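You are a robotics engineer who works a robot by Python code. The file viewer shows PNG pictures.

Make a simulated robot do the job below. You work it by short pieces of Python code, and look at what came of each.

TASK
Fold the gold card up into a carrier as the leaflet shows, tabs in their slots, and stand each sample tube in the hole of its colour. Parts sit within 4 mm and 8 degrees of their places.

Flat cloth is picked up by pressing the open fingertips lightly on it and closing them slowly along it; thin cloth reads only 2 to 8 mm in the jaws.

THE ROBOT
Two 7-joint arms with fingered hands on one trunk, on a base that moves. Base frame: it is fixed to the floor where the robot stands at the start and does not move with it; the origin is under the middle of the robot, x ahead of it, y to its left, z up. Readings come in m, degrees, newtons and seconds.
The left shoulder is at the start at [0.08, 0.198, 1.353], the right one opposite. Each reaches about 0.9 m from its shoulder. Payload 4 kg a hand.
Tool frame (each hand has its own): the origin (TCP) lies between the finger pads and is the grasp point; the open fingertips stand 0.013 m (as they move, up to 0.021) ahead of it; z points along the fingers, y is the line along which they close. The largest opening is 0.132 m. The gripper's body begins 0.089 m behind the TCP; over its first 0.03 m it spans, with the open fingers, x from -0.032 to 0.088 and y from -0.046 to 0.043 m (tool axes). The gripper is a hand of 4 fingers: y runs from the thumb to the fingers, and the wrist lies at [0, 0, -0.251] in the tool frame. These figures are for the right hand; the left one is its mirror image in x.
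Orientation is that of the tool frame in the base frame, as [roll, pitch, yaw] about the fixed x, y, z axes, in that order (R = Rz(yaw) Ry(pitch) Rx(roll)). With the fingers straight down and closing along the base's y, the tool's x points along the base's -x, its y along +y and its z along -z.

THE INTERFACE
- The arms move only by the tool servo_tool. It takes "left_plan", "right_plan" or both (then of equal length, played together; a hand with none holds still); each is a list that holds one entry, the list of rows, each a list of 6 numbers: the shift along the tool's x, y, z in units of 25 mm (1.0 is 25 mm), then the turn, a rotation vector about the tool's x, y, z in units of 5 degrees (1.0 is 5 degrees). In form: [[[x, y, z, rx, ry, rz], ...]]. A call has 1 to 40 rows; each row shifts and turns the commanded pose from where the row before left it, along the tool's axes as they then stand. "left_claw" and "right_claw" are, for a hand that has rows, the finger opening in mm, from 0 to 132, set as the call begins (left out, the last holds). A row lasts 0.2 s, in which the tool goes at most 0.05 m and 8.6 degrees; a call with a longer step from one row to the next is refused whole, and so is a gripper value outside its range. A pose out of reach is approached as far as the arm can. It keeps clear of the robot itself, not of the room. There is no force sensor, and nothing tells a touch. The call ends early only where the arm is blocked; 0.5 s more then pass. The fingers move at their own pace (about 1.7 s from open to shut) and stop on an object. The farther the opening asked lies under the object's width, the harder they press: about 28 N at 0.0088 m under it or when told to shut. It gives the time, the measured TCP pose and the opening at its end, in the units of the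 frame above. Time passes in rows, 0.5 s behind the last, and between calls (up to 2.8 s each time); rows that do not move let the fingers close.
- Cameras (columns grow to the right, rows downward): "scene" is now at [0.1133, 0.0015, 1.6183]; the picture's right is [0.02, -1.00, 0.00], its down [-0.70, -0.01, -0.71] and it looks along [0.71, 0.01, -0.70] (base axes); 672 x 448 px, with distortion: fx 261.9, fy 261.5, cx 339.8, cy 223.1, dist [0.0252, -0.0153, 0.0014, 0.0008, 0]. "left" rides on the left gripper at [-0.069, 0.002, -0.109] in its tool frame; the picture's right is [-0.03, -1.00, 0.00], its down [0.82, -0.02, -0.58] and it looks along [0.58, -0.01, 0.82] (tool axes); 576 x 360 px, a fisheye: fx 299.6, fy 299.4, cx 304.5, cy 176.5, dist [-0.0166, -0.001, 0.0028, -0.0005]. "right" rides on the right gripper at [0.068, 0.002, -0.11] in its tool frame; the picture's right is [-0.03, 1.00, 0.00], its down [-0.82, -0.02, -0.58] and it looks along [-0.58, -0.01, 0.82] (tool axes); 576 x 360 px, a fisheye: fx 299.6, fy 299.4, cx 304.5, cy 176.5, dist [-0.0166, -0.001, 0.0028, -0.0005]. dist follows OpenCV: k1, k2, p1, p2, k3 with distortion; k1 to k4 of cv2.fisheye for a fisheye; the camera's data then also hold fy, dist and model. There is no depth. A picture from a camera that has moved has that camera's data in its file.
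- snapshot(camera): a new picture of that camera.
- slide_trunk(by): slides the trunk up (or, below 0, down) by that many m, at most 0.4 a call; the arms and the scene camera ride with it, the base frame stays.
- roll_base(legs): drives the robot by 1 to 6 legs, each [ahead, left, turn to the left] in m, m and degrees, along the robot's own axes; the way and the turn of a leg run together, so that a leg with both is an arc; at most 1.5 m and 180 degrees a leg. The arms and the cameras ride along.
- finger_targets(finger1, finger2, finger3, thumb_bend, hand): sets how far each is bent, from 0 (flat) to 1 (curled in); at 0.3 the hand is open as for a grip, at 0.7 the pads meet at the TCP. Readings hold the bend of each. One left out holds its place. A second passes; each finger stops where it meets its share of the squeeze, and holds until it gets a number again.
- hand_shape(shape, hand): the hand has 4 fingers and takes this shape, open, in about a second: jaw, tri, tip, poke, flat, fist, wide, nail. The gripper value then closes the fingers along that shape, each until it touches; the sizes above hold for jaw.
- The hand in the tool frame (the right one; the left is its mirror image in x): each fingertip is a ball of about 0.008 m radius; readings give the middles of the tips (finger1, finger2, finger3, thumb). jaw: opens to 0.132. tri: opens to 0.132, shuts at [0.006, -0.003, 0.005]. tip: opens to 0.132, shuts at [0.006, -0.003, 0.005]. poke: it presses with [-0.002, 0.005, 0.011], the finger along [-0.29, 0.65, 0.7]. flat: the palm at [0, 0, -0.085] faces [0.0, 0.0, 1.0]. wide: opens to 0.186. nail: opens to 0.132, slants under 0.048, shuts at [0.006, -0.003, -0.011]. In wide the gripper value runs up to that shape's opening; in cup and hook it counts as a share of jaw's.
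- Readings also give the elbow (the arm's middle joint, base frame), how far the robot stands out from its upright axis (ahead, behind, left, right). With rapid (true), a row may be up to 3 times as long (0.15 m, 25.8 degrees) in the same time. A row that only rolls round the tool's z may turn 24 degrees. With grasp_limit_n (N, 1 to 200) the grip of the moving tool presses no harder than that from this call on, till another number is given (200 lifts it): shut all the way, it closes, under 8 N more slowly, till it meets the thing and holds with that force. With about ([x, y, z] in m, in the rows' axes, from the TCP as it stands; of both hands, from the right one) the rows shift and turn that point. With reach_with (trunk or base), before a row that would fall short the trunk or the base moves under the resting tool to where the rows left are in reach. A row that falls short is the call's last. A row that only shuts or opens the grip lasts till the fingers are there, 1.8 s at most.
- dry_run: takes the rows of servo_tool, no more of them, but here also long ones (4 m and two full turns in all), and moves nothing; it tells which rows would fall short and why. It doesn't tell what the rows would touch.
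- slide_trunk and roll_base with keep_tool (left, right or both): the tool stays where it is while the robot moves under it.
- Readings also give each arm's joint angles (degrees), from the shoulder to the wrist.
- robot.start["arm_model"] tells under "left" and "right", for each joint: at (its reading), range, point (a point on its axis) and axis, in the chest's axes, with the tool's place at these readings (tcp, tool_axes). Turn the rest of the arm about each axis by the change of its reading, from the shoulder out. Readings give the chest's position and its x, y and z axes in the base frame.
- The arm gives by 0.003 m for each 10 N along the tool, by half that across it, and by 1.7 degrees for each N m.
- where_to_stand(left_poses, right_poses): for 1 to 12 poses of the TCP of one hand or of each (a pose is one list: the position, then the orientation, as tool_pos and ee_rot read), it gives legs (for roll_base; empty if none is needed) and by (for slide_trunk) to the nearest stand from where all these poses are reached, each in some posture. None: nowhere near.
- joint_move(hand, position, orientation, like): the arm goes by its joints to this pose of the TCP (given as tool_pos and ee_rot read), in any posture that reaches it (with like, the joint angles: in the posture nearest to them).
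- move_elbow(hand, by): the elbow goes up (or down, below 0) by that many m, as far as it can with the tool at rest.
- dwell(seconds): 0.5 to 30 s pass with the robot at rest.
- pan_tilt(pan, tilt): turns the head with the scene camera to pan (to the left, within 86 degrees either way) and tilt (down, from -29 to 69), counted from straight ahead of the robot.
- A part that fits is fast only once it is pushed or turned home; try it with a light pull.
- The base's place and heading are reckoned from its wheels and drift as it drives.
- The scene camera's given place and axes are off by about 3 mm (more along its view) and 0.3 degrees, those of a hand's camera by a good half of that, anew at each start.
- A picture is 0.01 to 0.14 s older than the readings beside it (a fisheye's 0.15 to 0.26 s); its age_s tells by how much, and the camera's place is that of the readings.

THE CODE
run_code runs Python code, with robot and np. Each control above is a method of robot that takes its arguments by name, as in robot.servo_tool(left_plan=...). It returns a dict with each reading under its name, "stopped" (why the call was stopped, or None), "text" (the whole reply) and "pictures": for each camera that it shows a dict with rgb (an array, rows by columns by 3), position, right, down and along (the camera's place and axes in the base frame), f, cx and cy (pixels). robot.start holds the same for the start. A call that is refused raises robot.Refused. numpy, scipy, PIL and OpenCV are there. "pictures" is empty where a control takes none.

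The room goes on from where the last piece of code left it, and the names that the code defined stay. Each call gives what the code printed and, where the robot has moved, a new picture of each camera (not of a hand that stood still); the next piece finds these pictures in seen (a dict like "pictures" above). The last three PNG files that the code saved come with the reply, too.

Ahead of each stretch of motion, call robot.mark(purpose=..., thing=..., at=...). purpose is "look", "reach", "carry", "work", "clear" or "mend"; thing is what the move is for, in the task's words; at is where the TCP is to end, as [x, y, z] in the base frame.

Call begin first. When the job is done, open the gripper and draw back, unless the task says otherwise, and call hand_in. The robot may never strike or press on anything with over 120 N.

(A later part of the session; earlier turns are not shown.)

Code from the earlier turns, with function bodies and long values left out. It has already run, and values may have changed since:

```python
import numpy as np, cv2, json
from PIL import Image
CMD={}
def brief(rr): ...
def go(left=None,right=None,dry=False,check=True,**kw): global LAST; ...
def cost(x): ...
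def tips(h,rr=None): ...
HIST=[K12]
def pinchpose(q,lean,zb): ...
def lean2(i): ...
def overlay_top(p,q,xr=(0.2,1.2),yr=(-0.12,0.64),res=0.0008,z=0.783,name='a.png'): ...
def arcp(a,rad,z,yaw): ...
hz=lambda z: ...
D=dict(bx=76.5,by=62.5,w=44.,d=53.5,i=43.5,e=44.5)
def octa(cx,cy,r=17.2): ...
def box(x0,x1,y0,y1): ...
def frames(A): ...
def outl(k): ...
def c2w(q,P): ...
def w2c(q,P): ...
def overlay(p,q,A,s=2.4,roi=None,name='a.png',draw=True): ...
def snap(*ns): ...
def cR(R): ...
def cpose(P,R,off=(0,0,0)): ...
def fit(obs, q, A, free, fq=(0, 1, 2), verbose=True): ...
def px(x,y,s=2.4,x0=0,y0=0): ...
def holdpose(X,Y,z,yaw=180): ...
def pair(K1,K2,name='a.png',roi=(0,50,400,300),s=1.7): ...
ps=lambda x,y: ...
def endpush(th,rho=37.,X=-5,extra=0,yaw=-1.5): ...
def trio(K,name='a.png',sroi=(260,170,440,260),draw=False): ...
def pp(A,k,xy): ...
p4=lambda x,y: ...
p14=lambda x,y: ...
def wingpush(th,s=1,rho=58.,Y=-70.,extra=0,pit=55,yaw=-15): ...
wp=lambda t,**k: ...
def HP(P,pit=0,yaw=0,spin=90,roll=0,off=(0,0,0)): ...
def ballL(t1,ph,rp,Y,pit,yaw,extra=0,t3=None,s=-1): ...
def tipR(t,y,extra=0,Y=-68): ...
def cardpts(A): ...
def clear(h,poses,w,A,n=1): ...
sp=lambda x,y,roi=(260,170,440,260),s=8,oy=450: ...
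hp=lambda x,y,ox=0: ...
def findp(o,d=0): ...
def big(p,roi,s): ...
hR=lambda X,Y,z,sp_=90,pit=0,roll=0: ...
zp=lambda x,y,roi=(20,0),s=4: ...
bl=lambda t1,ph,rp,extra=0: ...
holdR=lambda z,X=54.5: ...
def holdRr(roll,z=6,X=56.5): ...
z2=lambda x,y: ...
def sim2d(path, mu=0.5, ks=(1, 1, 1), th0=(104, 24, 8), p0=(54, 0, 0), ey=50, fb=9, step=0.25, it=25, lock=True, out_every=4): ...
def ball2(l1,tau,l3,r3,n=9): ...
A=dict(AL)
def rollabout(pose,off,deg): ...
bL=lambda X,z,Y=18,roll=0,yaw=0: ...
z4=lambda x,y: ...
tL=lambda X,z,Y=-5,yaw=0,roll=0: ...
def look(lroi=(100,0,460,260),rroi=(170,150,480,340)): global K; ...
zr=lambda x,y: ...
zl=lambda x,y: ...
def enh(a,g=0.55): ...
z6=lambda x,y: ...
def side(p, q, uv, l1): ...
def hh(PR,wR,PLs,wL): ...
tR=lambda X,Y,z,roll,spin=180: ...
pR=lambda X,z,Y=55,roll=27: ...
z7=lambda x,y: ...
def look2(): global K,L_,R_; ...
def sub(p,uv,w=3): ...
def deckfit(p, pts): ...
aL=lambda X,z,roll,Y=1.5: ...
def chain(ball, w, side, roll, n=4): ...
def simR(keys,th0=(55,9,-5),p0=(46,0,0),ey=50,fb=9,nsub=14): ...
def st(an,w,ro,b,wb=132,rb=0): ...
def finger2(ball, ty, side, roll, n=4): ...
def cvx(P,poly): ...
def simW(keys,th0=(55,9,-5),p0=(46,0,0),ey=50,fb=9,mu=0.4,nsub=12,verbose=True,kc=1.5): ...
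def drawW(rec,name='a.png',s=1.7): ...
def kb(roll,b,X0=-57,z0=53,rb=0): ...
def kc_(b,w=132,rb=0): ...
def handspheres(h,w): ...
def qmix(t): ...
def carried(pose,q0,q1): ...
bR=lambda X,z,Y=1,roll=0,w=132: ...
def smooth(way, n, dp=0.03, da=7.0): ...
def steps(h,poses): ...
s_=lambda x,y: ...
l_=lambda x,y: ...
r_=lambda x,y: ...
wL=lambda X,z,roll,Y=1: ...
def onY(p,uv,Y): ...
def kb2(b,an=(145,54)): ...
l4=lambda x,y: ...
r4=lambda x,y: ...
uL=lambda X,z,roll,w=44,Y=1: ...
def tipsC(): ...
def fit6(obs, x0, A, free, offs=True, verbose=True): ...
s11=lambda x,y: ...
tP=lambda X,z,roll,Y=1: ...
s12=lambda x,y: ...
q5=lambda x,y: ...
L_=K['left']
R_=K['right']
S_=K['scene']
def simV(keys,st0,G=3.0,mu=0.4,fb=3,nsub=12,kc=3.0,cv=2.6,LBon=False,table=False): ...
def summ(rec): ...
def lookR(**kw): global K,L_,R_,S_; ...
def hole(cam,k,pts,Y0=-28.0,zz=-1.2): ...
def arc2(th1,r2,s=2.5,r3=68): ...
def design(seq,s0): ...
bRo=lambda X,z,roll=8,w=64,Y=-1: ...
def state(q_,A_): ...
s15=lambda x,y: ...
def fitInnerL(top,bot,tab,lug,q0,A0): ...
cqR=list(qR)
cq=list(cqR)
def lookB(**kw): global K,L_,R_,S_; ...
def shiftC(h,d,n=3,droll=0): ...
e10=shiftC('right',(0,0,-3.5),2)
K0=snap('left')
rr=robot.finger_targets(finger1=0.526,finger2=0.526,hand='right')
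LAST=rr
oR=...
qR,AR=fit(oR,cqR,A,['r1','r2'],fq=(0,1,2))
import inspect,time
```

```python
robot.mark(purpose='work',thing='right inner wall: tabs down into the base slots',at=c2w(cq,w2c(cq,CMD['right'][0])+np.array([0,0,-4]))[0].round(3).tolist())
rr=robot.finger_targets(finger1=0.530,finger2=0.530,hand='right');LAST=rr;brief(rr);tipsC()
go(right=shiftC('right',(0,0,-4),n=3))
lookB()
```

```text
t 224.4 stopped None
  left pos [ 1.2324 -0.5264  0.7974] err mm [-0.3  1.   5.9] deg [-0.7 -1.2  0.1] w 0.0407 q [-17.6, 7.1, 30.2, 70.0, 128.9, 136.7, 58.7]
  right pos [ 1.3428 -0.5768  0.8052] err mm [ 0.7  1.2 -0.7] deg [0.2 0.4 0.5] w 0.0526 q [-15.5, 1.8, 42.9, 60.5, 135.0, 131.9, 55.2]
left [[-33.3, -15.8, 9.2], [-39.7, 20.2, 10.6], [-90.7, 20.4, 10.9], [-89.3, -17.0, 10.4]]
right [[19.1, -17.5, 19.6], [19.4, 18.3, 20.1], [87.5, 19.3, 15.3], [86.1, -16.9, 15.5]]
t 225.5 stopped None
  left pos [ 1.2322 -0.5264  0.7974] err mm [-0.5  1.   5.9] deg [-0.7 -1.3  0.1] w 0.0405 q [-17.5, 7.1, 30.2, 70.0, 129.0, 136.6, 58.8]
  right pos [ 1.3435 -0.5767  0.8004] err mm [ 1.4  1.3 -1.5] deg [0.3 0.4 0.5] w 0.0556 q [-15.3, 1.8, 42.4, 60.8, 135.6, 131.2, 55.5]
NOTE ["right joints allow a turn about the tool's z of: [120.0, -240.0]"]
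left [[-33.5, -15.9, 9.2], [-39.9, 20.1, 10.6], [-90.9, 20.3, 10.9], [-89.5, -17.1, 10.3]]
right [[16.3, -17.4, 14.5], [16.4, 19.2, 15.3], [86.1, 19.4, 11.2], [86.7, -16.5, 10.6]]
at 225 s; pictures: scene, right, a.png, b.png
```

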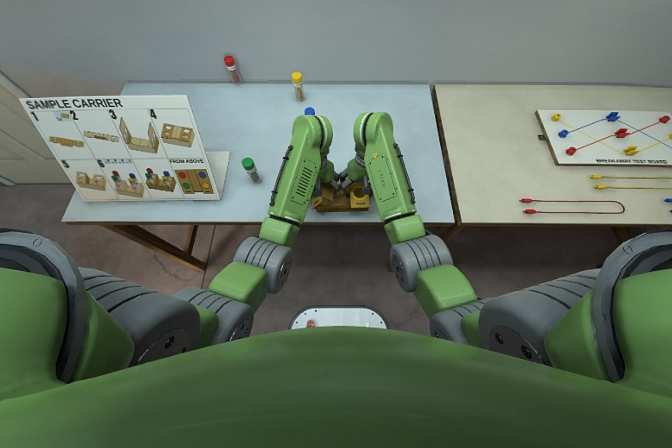

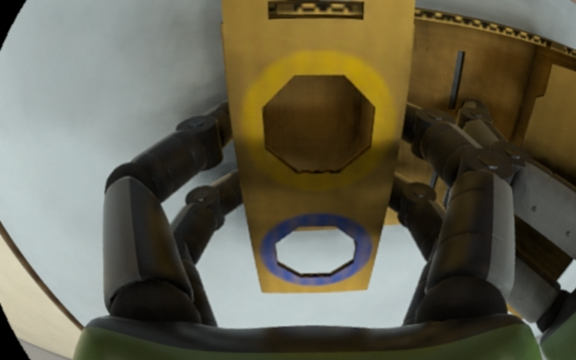

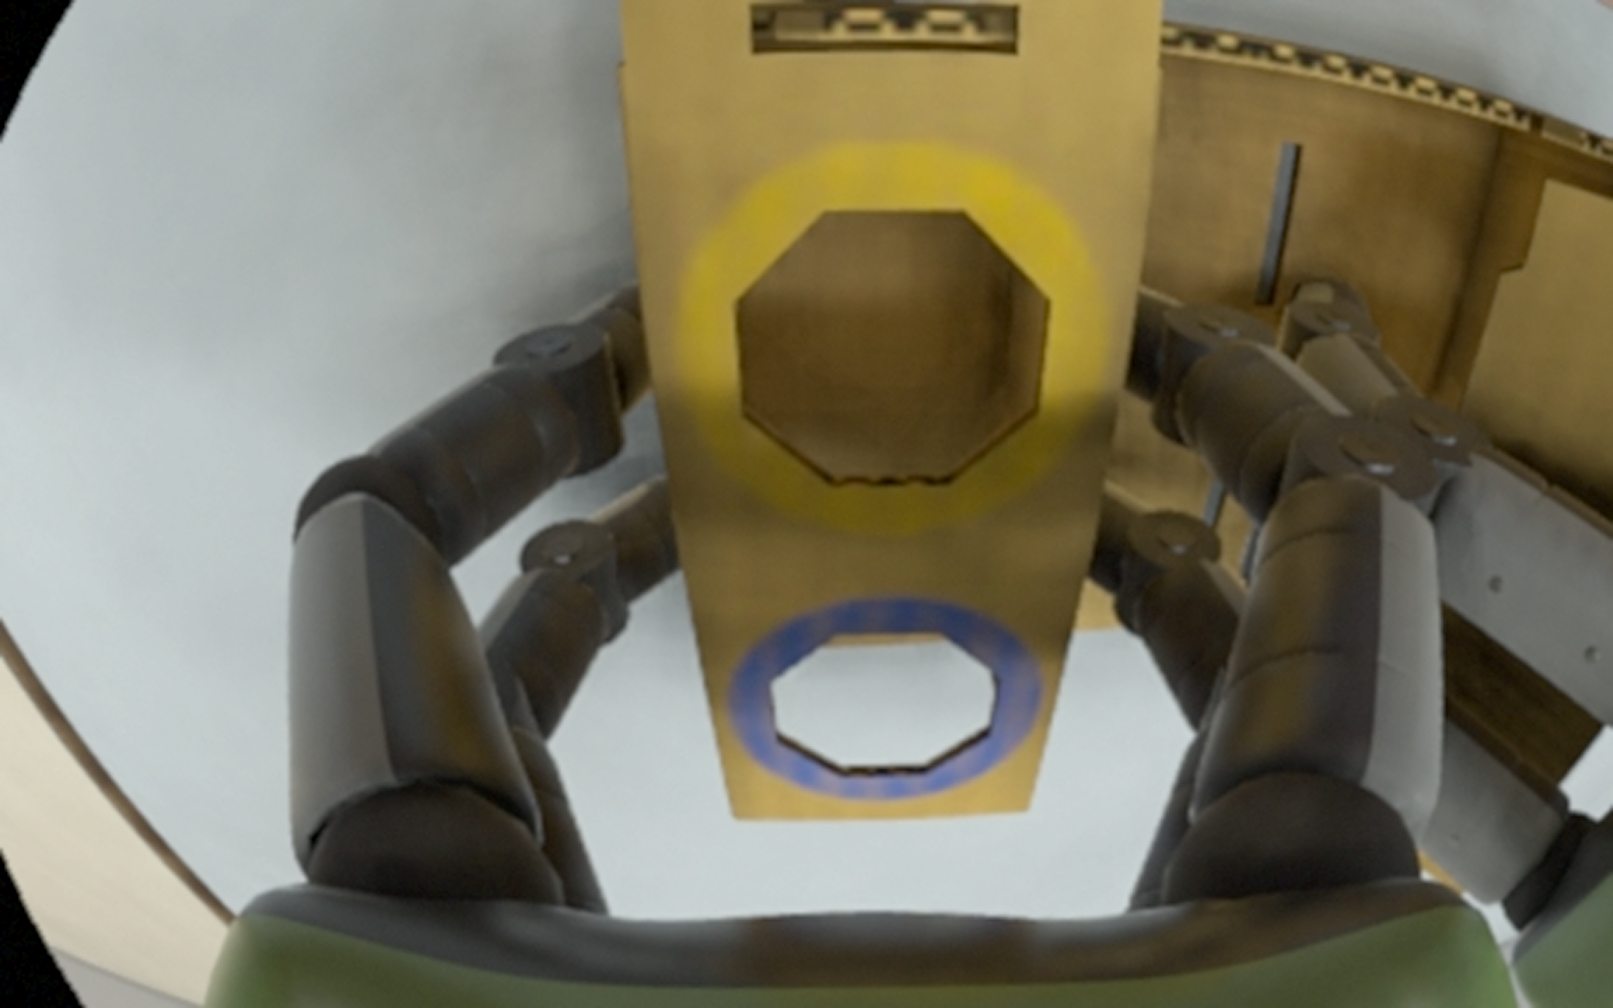

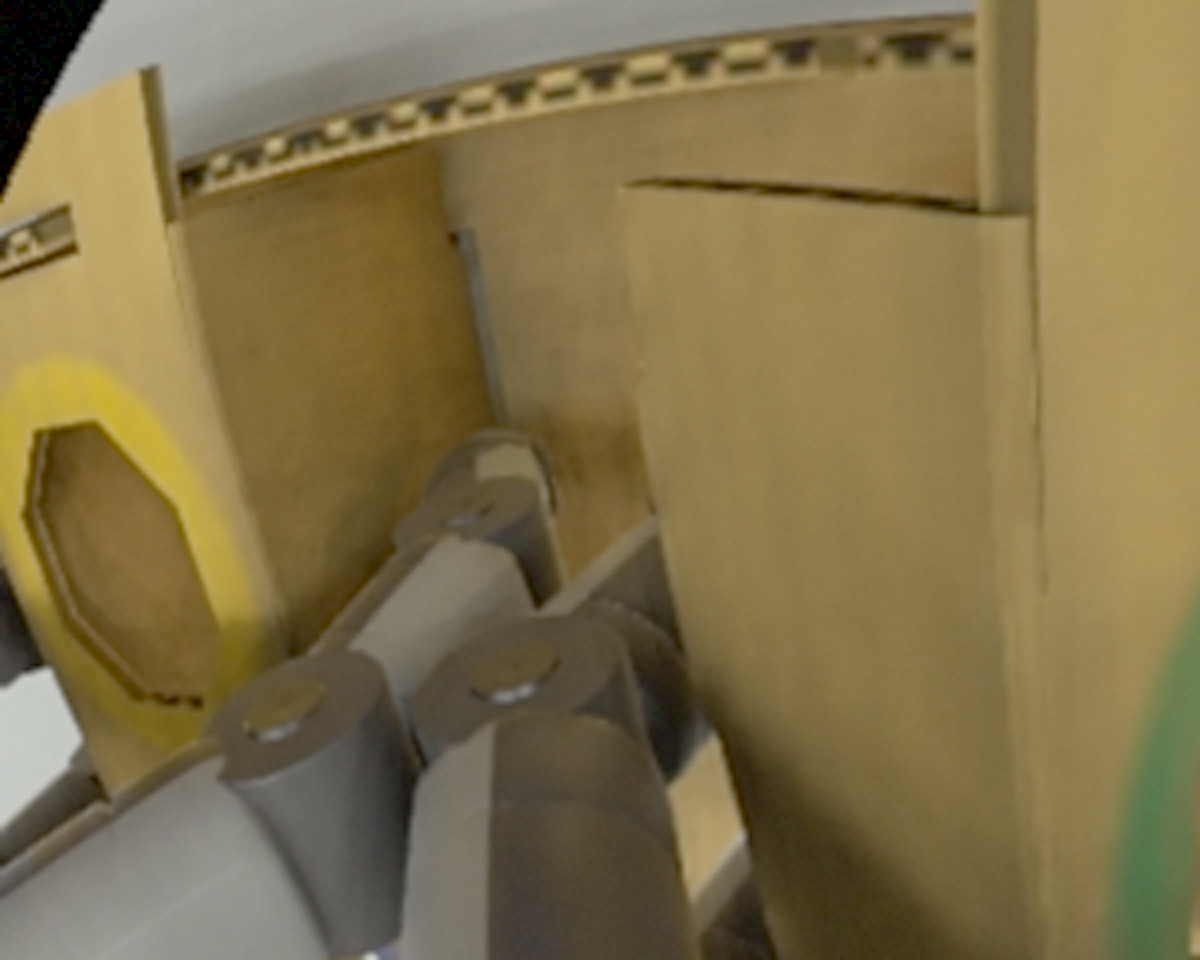

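```python
a=enh(big(HIST[-2]['left'],(90,25,150,115),12),.5);b=enh(big(L_,(90,25,150,115),12),.5)
Image.fromarray(np.hstack([a,b])).save('a.png')
A.update(r1=89.3,r2=90,r3=90)
cqL=[0.871,cq[1],cq[2],cq[3]]
Image.fromarray(enh(overlay(L_,cqL,A,s=7,roi=(0,0,200,180),name=None),.6)).save('b.png')
overlay(R_,cq,A,s=2.8,name='c.png');
```

```text
at 225 s; pictures: a.png, b.png, c.png
```

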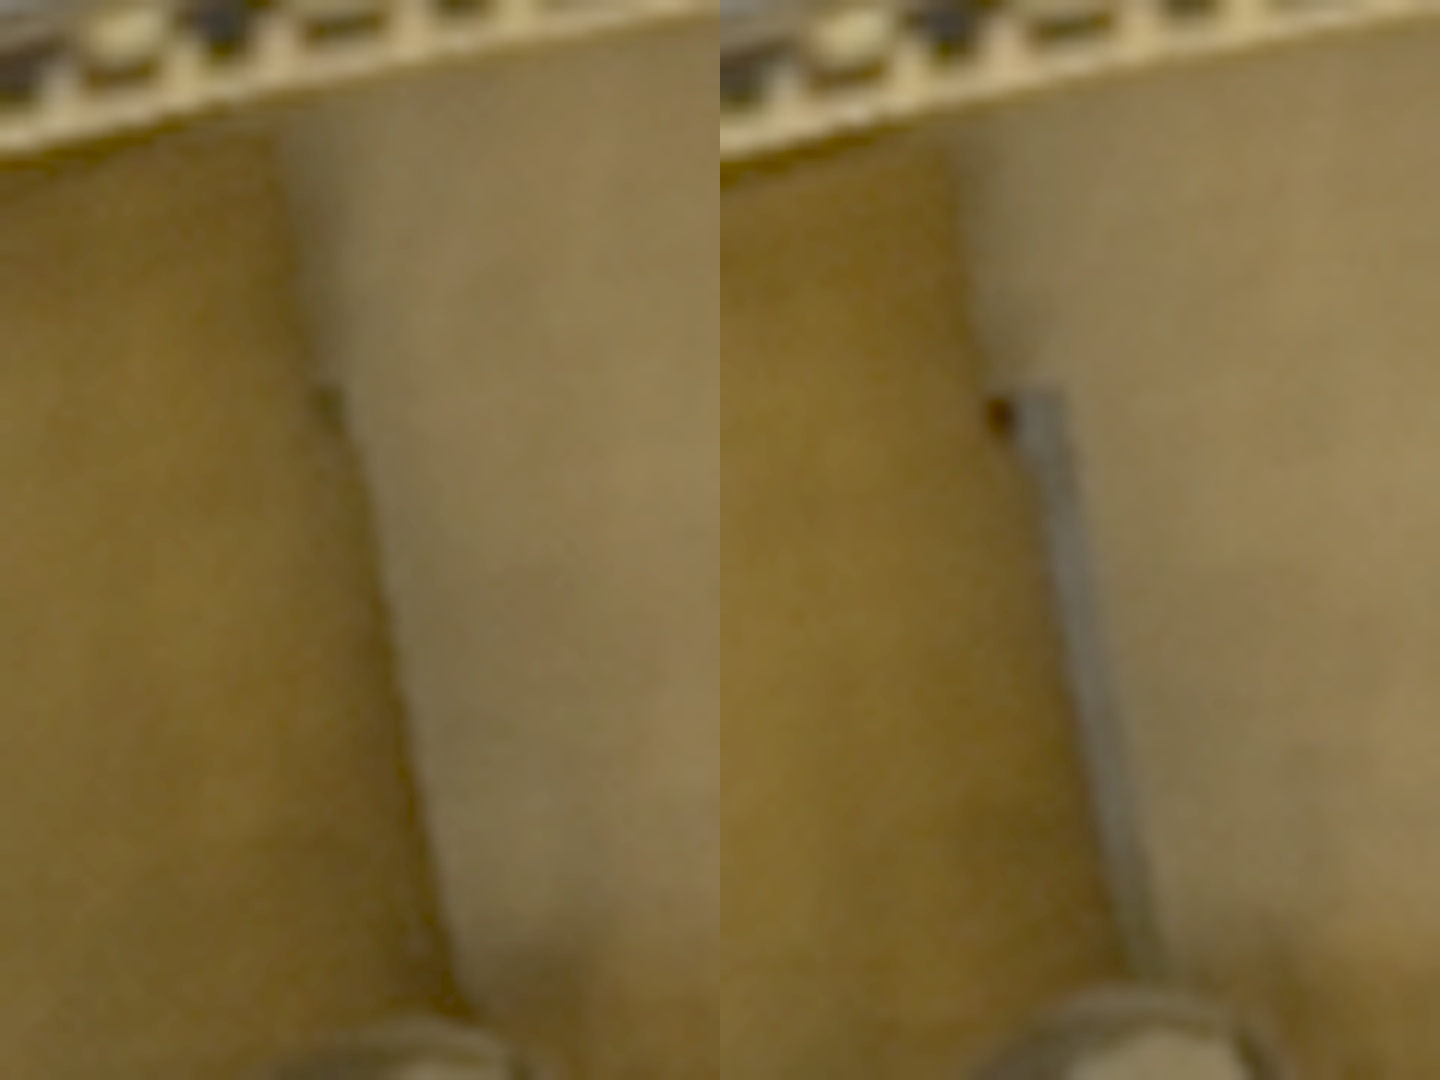

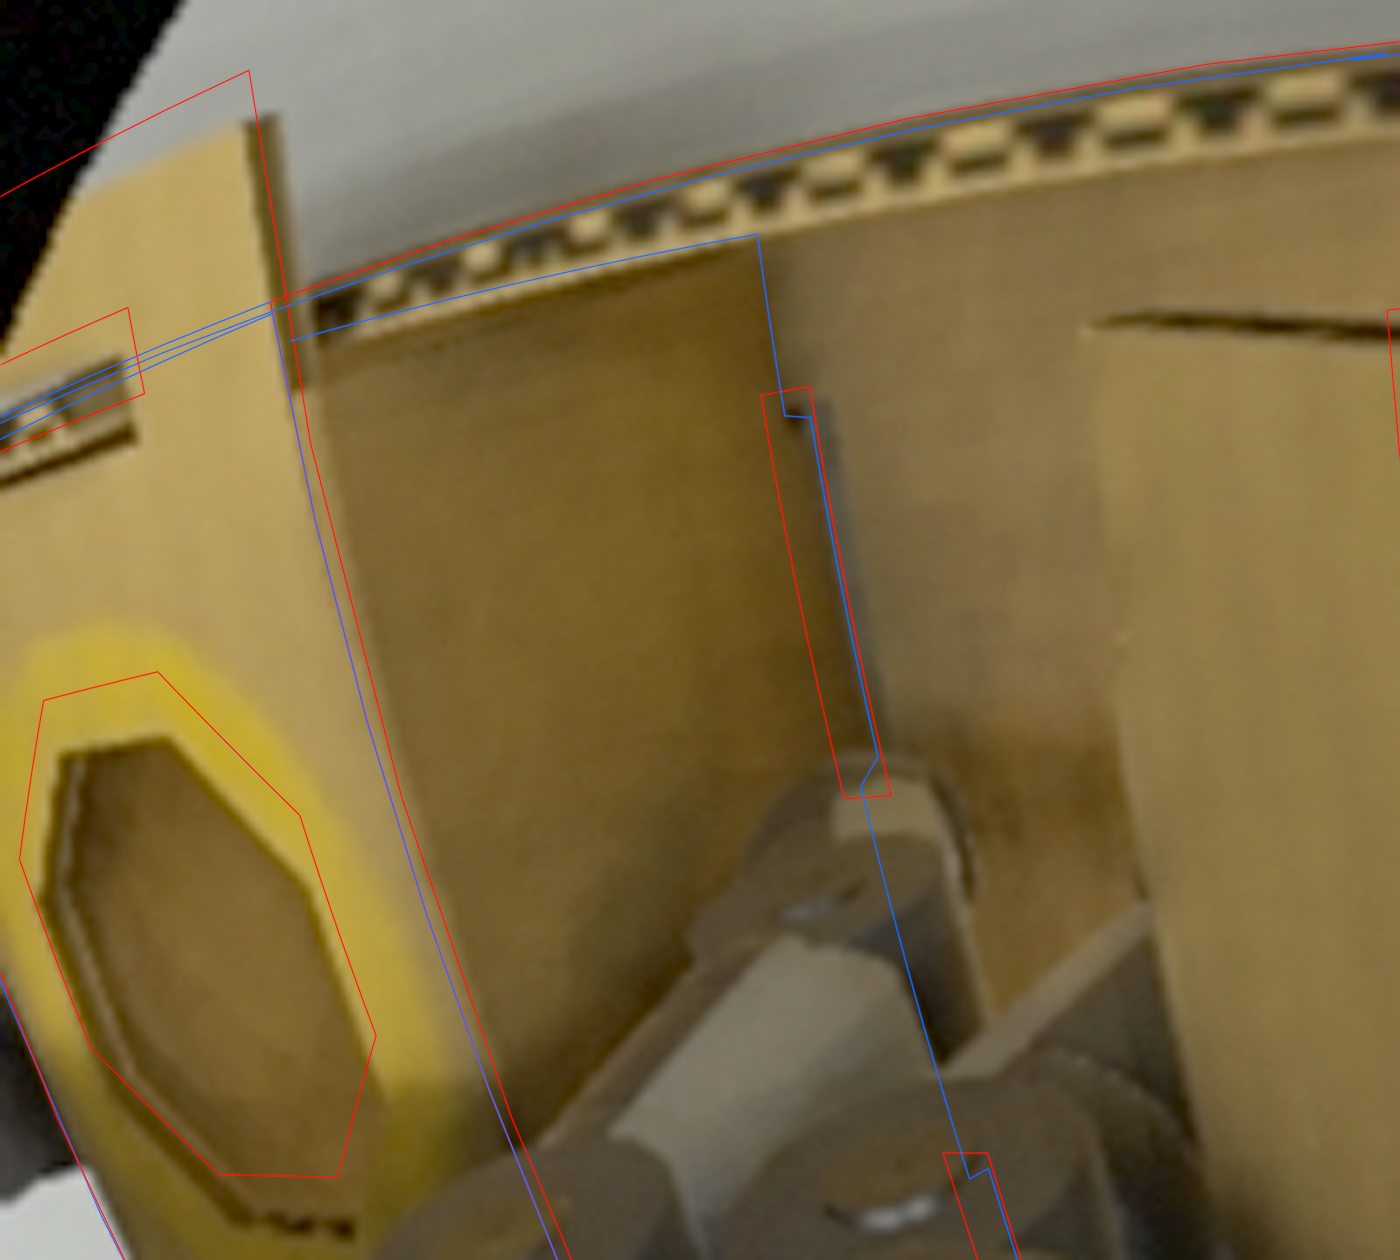

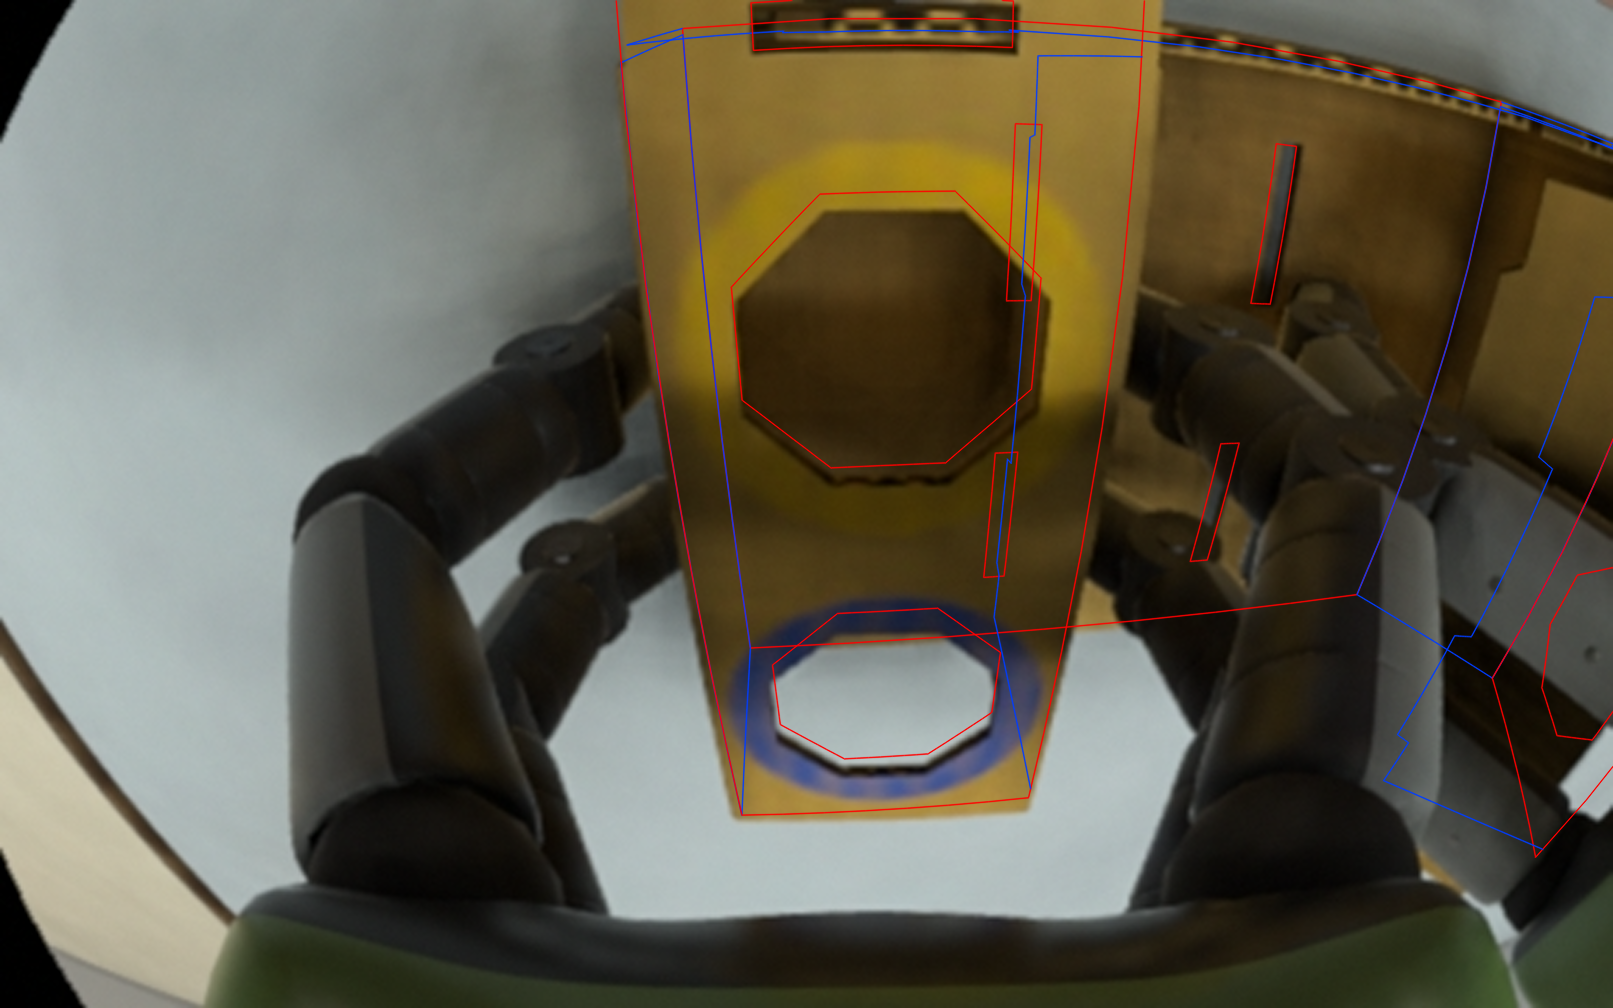

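```python
print(len(HIST),HIST[-1]['left'].keys(),D)
th=[]
idx=list(range(max(0,len(HIST)-60),len(HIST)))
for i in idx:
    K_=HIST[i]
    im=np.zeros((120,384,3),np.uint8)
    for j,n in enumerate(('left','right')):
        if n in K_: im[:,j*192:(j+1)*192]=cv2.resize(K_[n]['rgb'],(192,120),interpolation=cv2.INTER_AREA)
    cv2.putText(im,str(i),(4,20),0,0.7,(255,0,0),2);th.append(im)
while len(th)%5: th.append(np.zeros((120,384,3),np.uint8))
Image.fromarray(np.vstack([np.hstack(th[i:i+5]) for i in range(0,len(th),5)])).save('a.png')
```

```text
72 dict_keys(['position', 'right', 'down', 'along', 'f', 'cx', 'cy', 'fy', 'dist', 'model', 'age_s', 'rgb', 'name']) {'bx': 77.0, 'by': 63.5, 'w': 44.3, 'd': 53.7, 'i': 43.5, 'e': 43.0}
at 225 s; pictures: a.png
```

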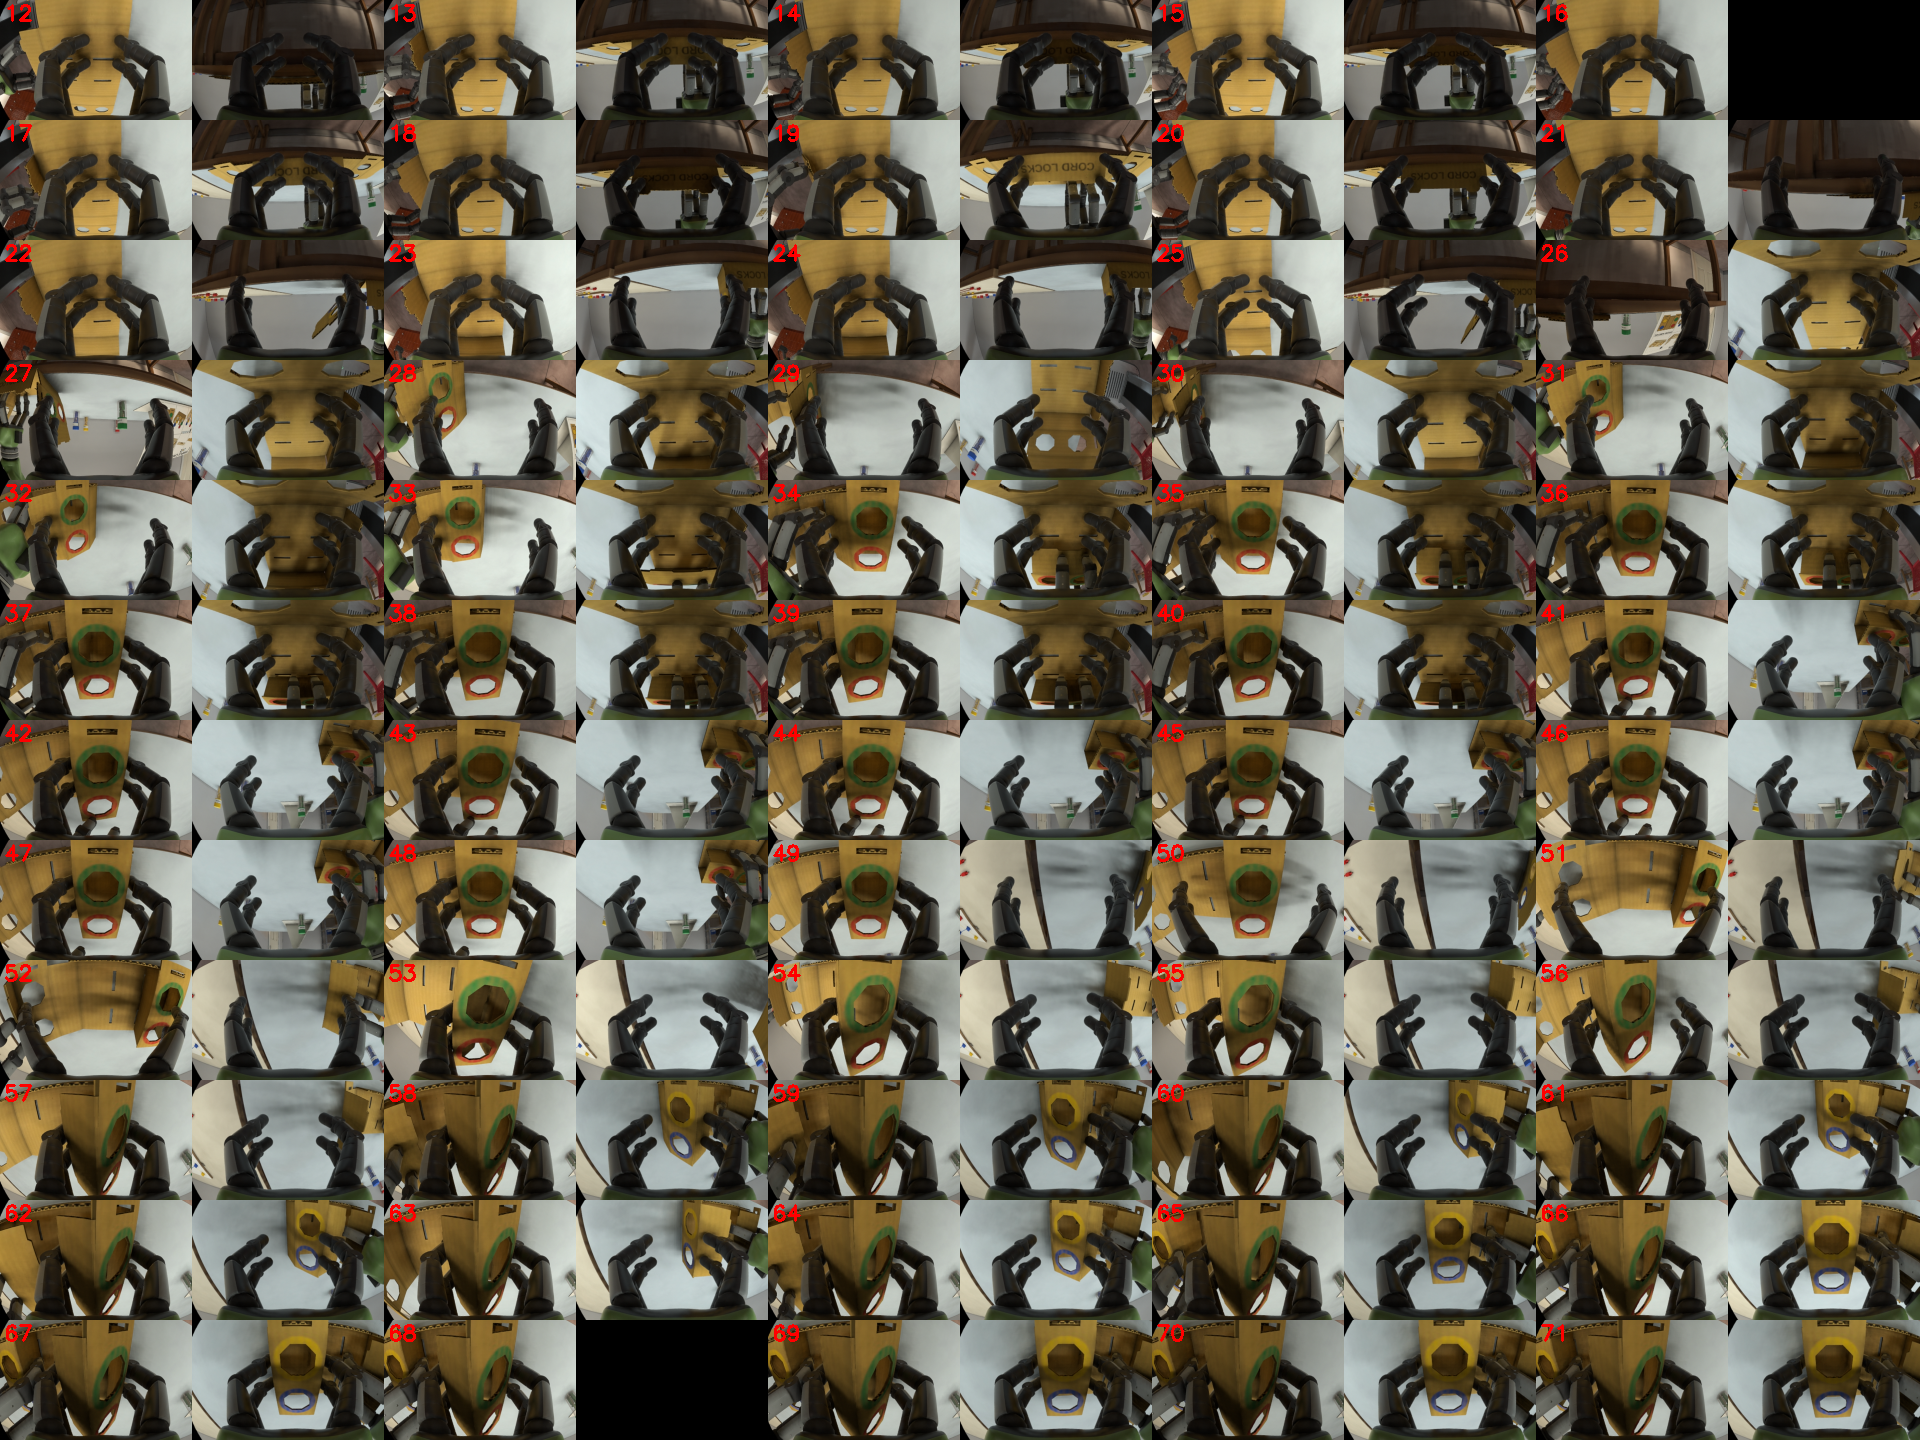

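```python
a=enh(big(HIST[51]['left'],(360,0,576,200),4.2),.6);b=enh(big(L_,(0,0,216,200),4.2),.6)[:,::-1]
Image.fromarray(np.hstack([a,b])).save('a.png')
a=enh(big(HIST[52]['left'],(360,0,576,200),4.2),.6);b=enh(big(HIST[50]['left'],(180,0,396,200),4.2),.6)
Image.fromarray(np.hstack([a,b])).save('b.png')
for i in (50,51,52,71): print(i,w2c(cq,HIST[i]['left']['position']))
```

```text
50 [-37.3297 -74.2504 133.9688]
51 [ 52.9531 -71.3102 149.1436]
52 [ 51.3334 -69.6213 147.5514]
71 [-68.5289 -67.0945 123.8603]
at 225 s; pictures: a.png, b.png
```

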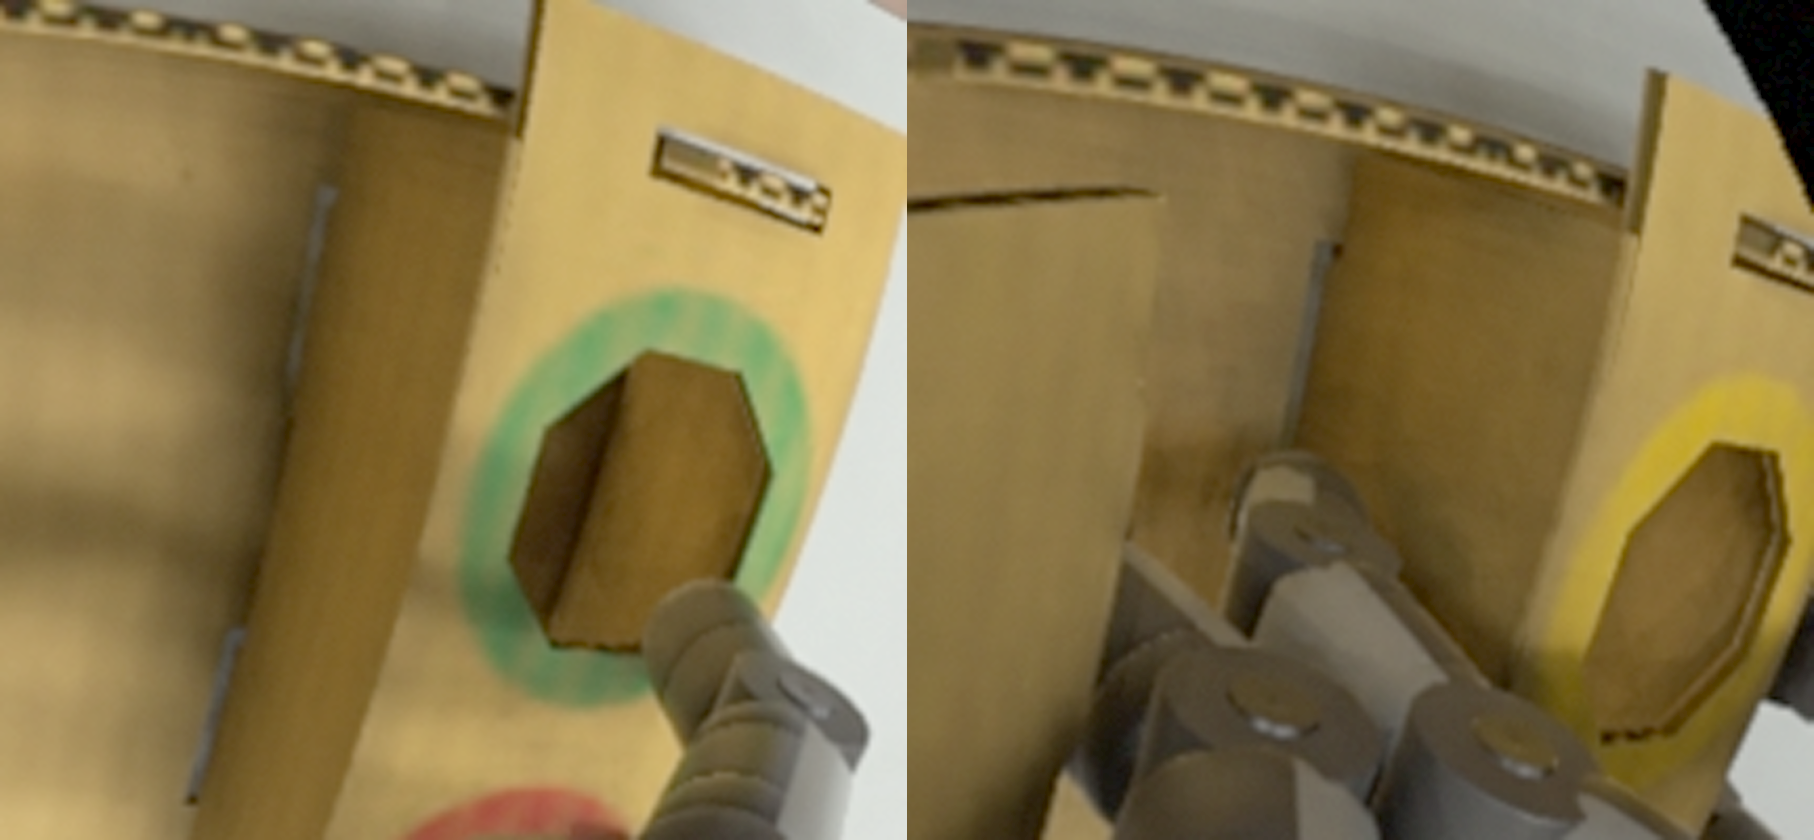

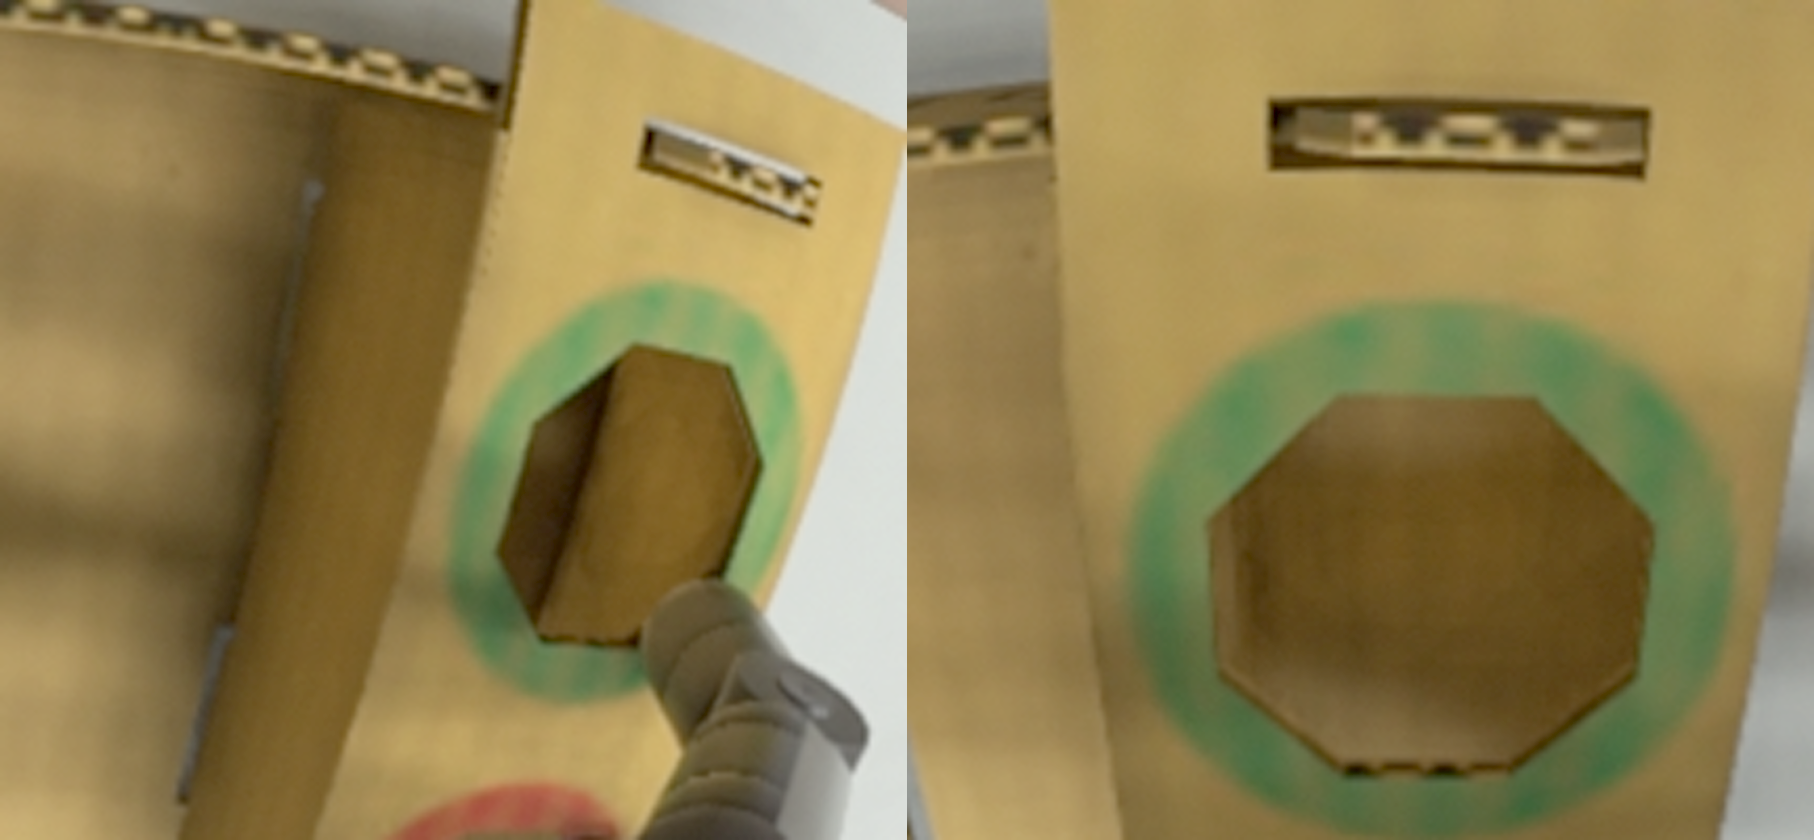

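```python
Image.fromarray(enh(big(R_,(200,0,480,180),6),.7)).save('a.png')
Image.fromarray(enh(big(R_,(220,150,500,330),6),.7)).save('b.png')
Image.fromarray(enh(big(HIST[50]['left'],(120,0,440,340),4),.7)).save('c.png')
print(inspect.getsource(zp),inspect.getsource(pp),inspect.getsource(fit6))
```

```text
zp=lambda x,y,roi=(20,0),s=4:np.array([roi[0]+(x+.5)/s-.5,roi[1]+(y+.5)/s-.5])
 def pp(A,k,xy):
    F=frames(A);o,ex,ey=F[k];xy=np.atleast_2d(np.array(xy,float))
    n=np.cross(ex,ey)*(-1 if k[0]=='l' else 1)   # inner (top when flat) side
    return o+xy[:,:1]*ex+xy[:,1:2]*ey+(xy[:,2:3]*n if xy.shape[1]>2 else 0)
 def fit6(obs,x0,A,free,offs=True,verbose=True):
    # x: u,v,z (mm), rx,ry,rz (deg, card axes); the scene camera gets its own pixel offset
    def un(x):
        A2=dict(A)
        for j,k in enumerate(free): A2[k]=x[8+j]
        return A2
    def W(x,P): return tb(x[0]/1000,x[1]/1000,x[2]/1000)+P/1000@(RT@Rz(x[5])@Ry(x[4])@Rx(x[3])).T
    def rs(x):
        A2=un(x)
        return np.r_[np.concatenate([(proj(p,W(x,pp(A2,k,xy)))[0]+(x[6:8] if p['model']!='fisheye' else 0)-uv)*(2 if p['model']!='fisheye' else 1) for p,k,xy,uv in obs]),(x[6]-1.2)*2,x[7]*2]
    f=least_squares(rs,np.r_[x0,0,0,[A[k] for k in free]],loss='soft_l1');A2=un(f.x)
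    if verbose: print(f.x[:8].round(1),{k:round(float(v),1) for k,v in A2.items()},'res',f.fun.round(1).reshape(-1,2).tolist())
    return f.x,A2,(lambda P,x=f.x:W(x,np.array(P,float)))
at 225 s; pictures: a.png, b.png, c.png
```

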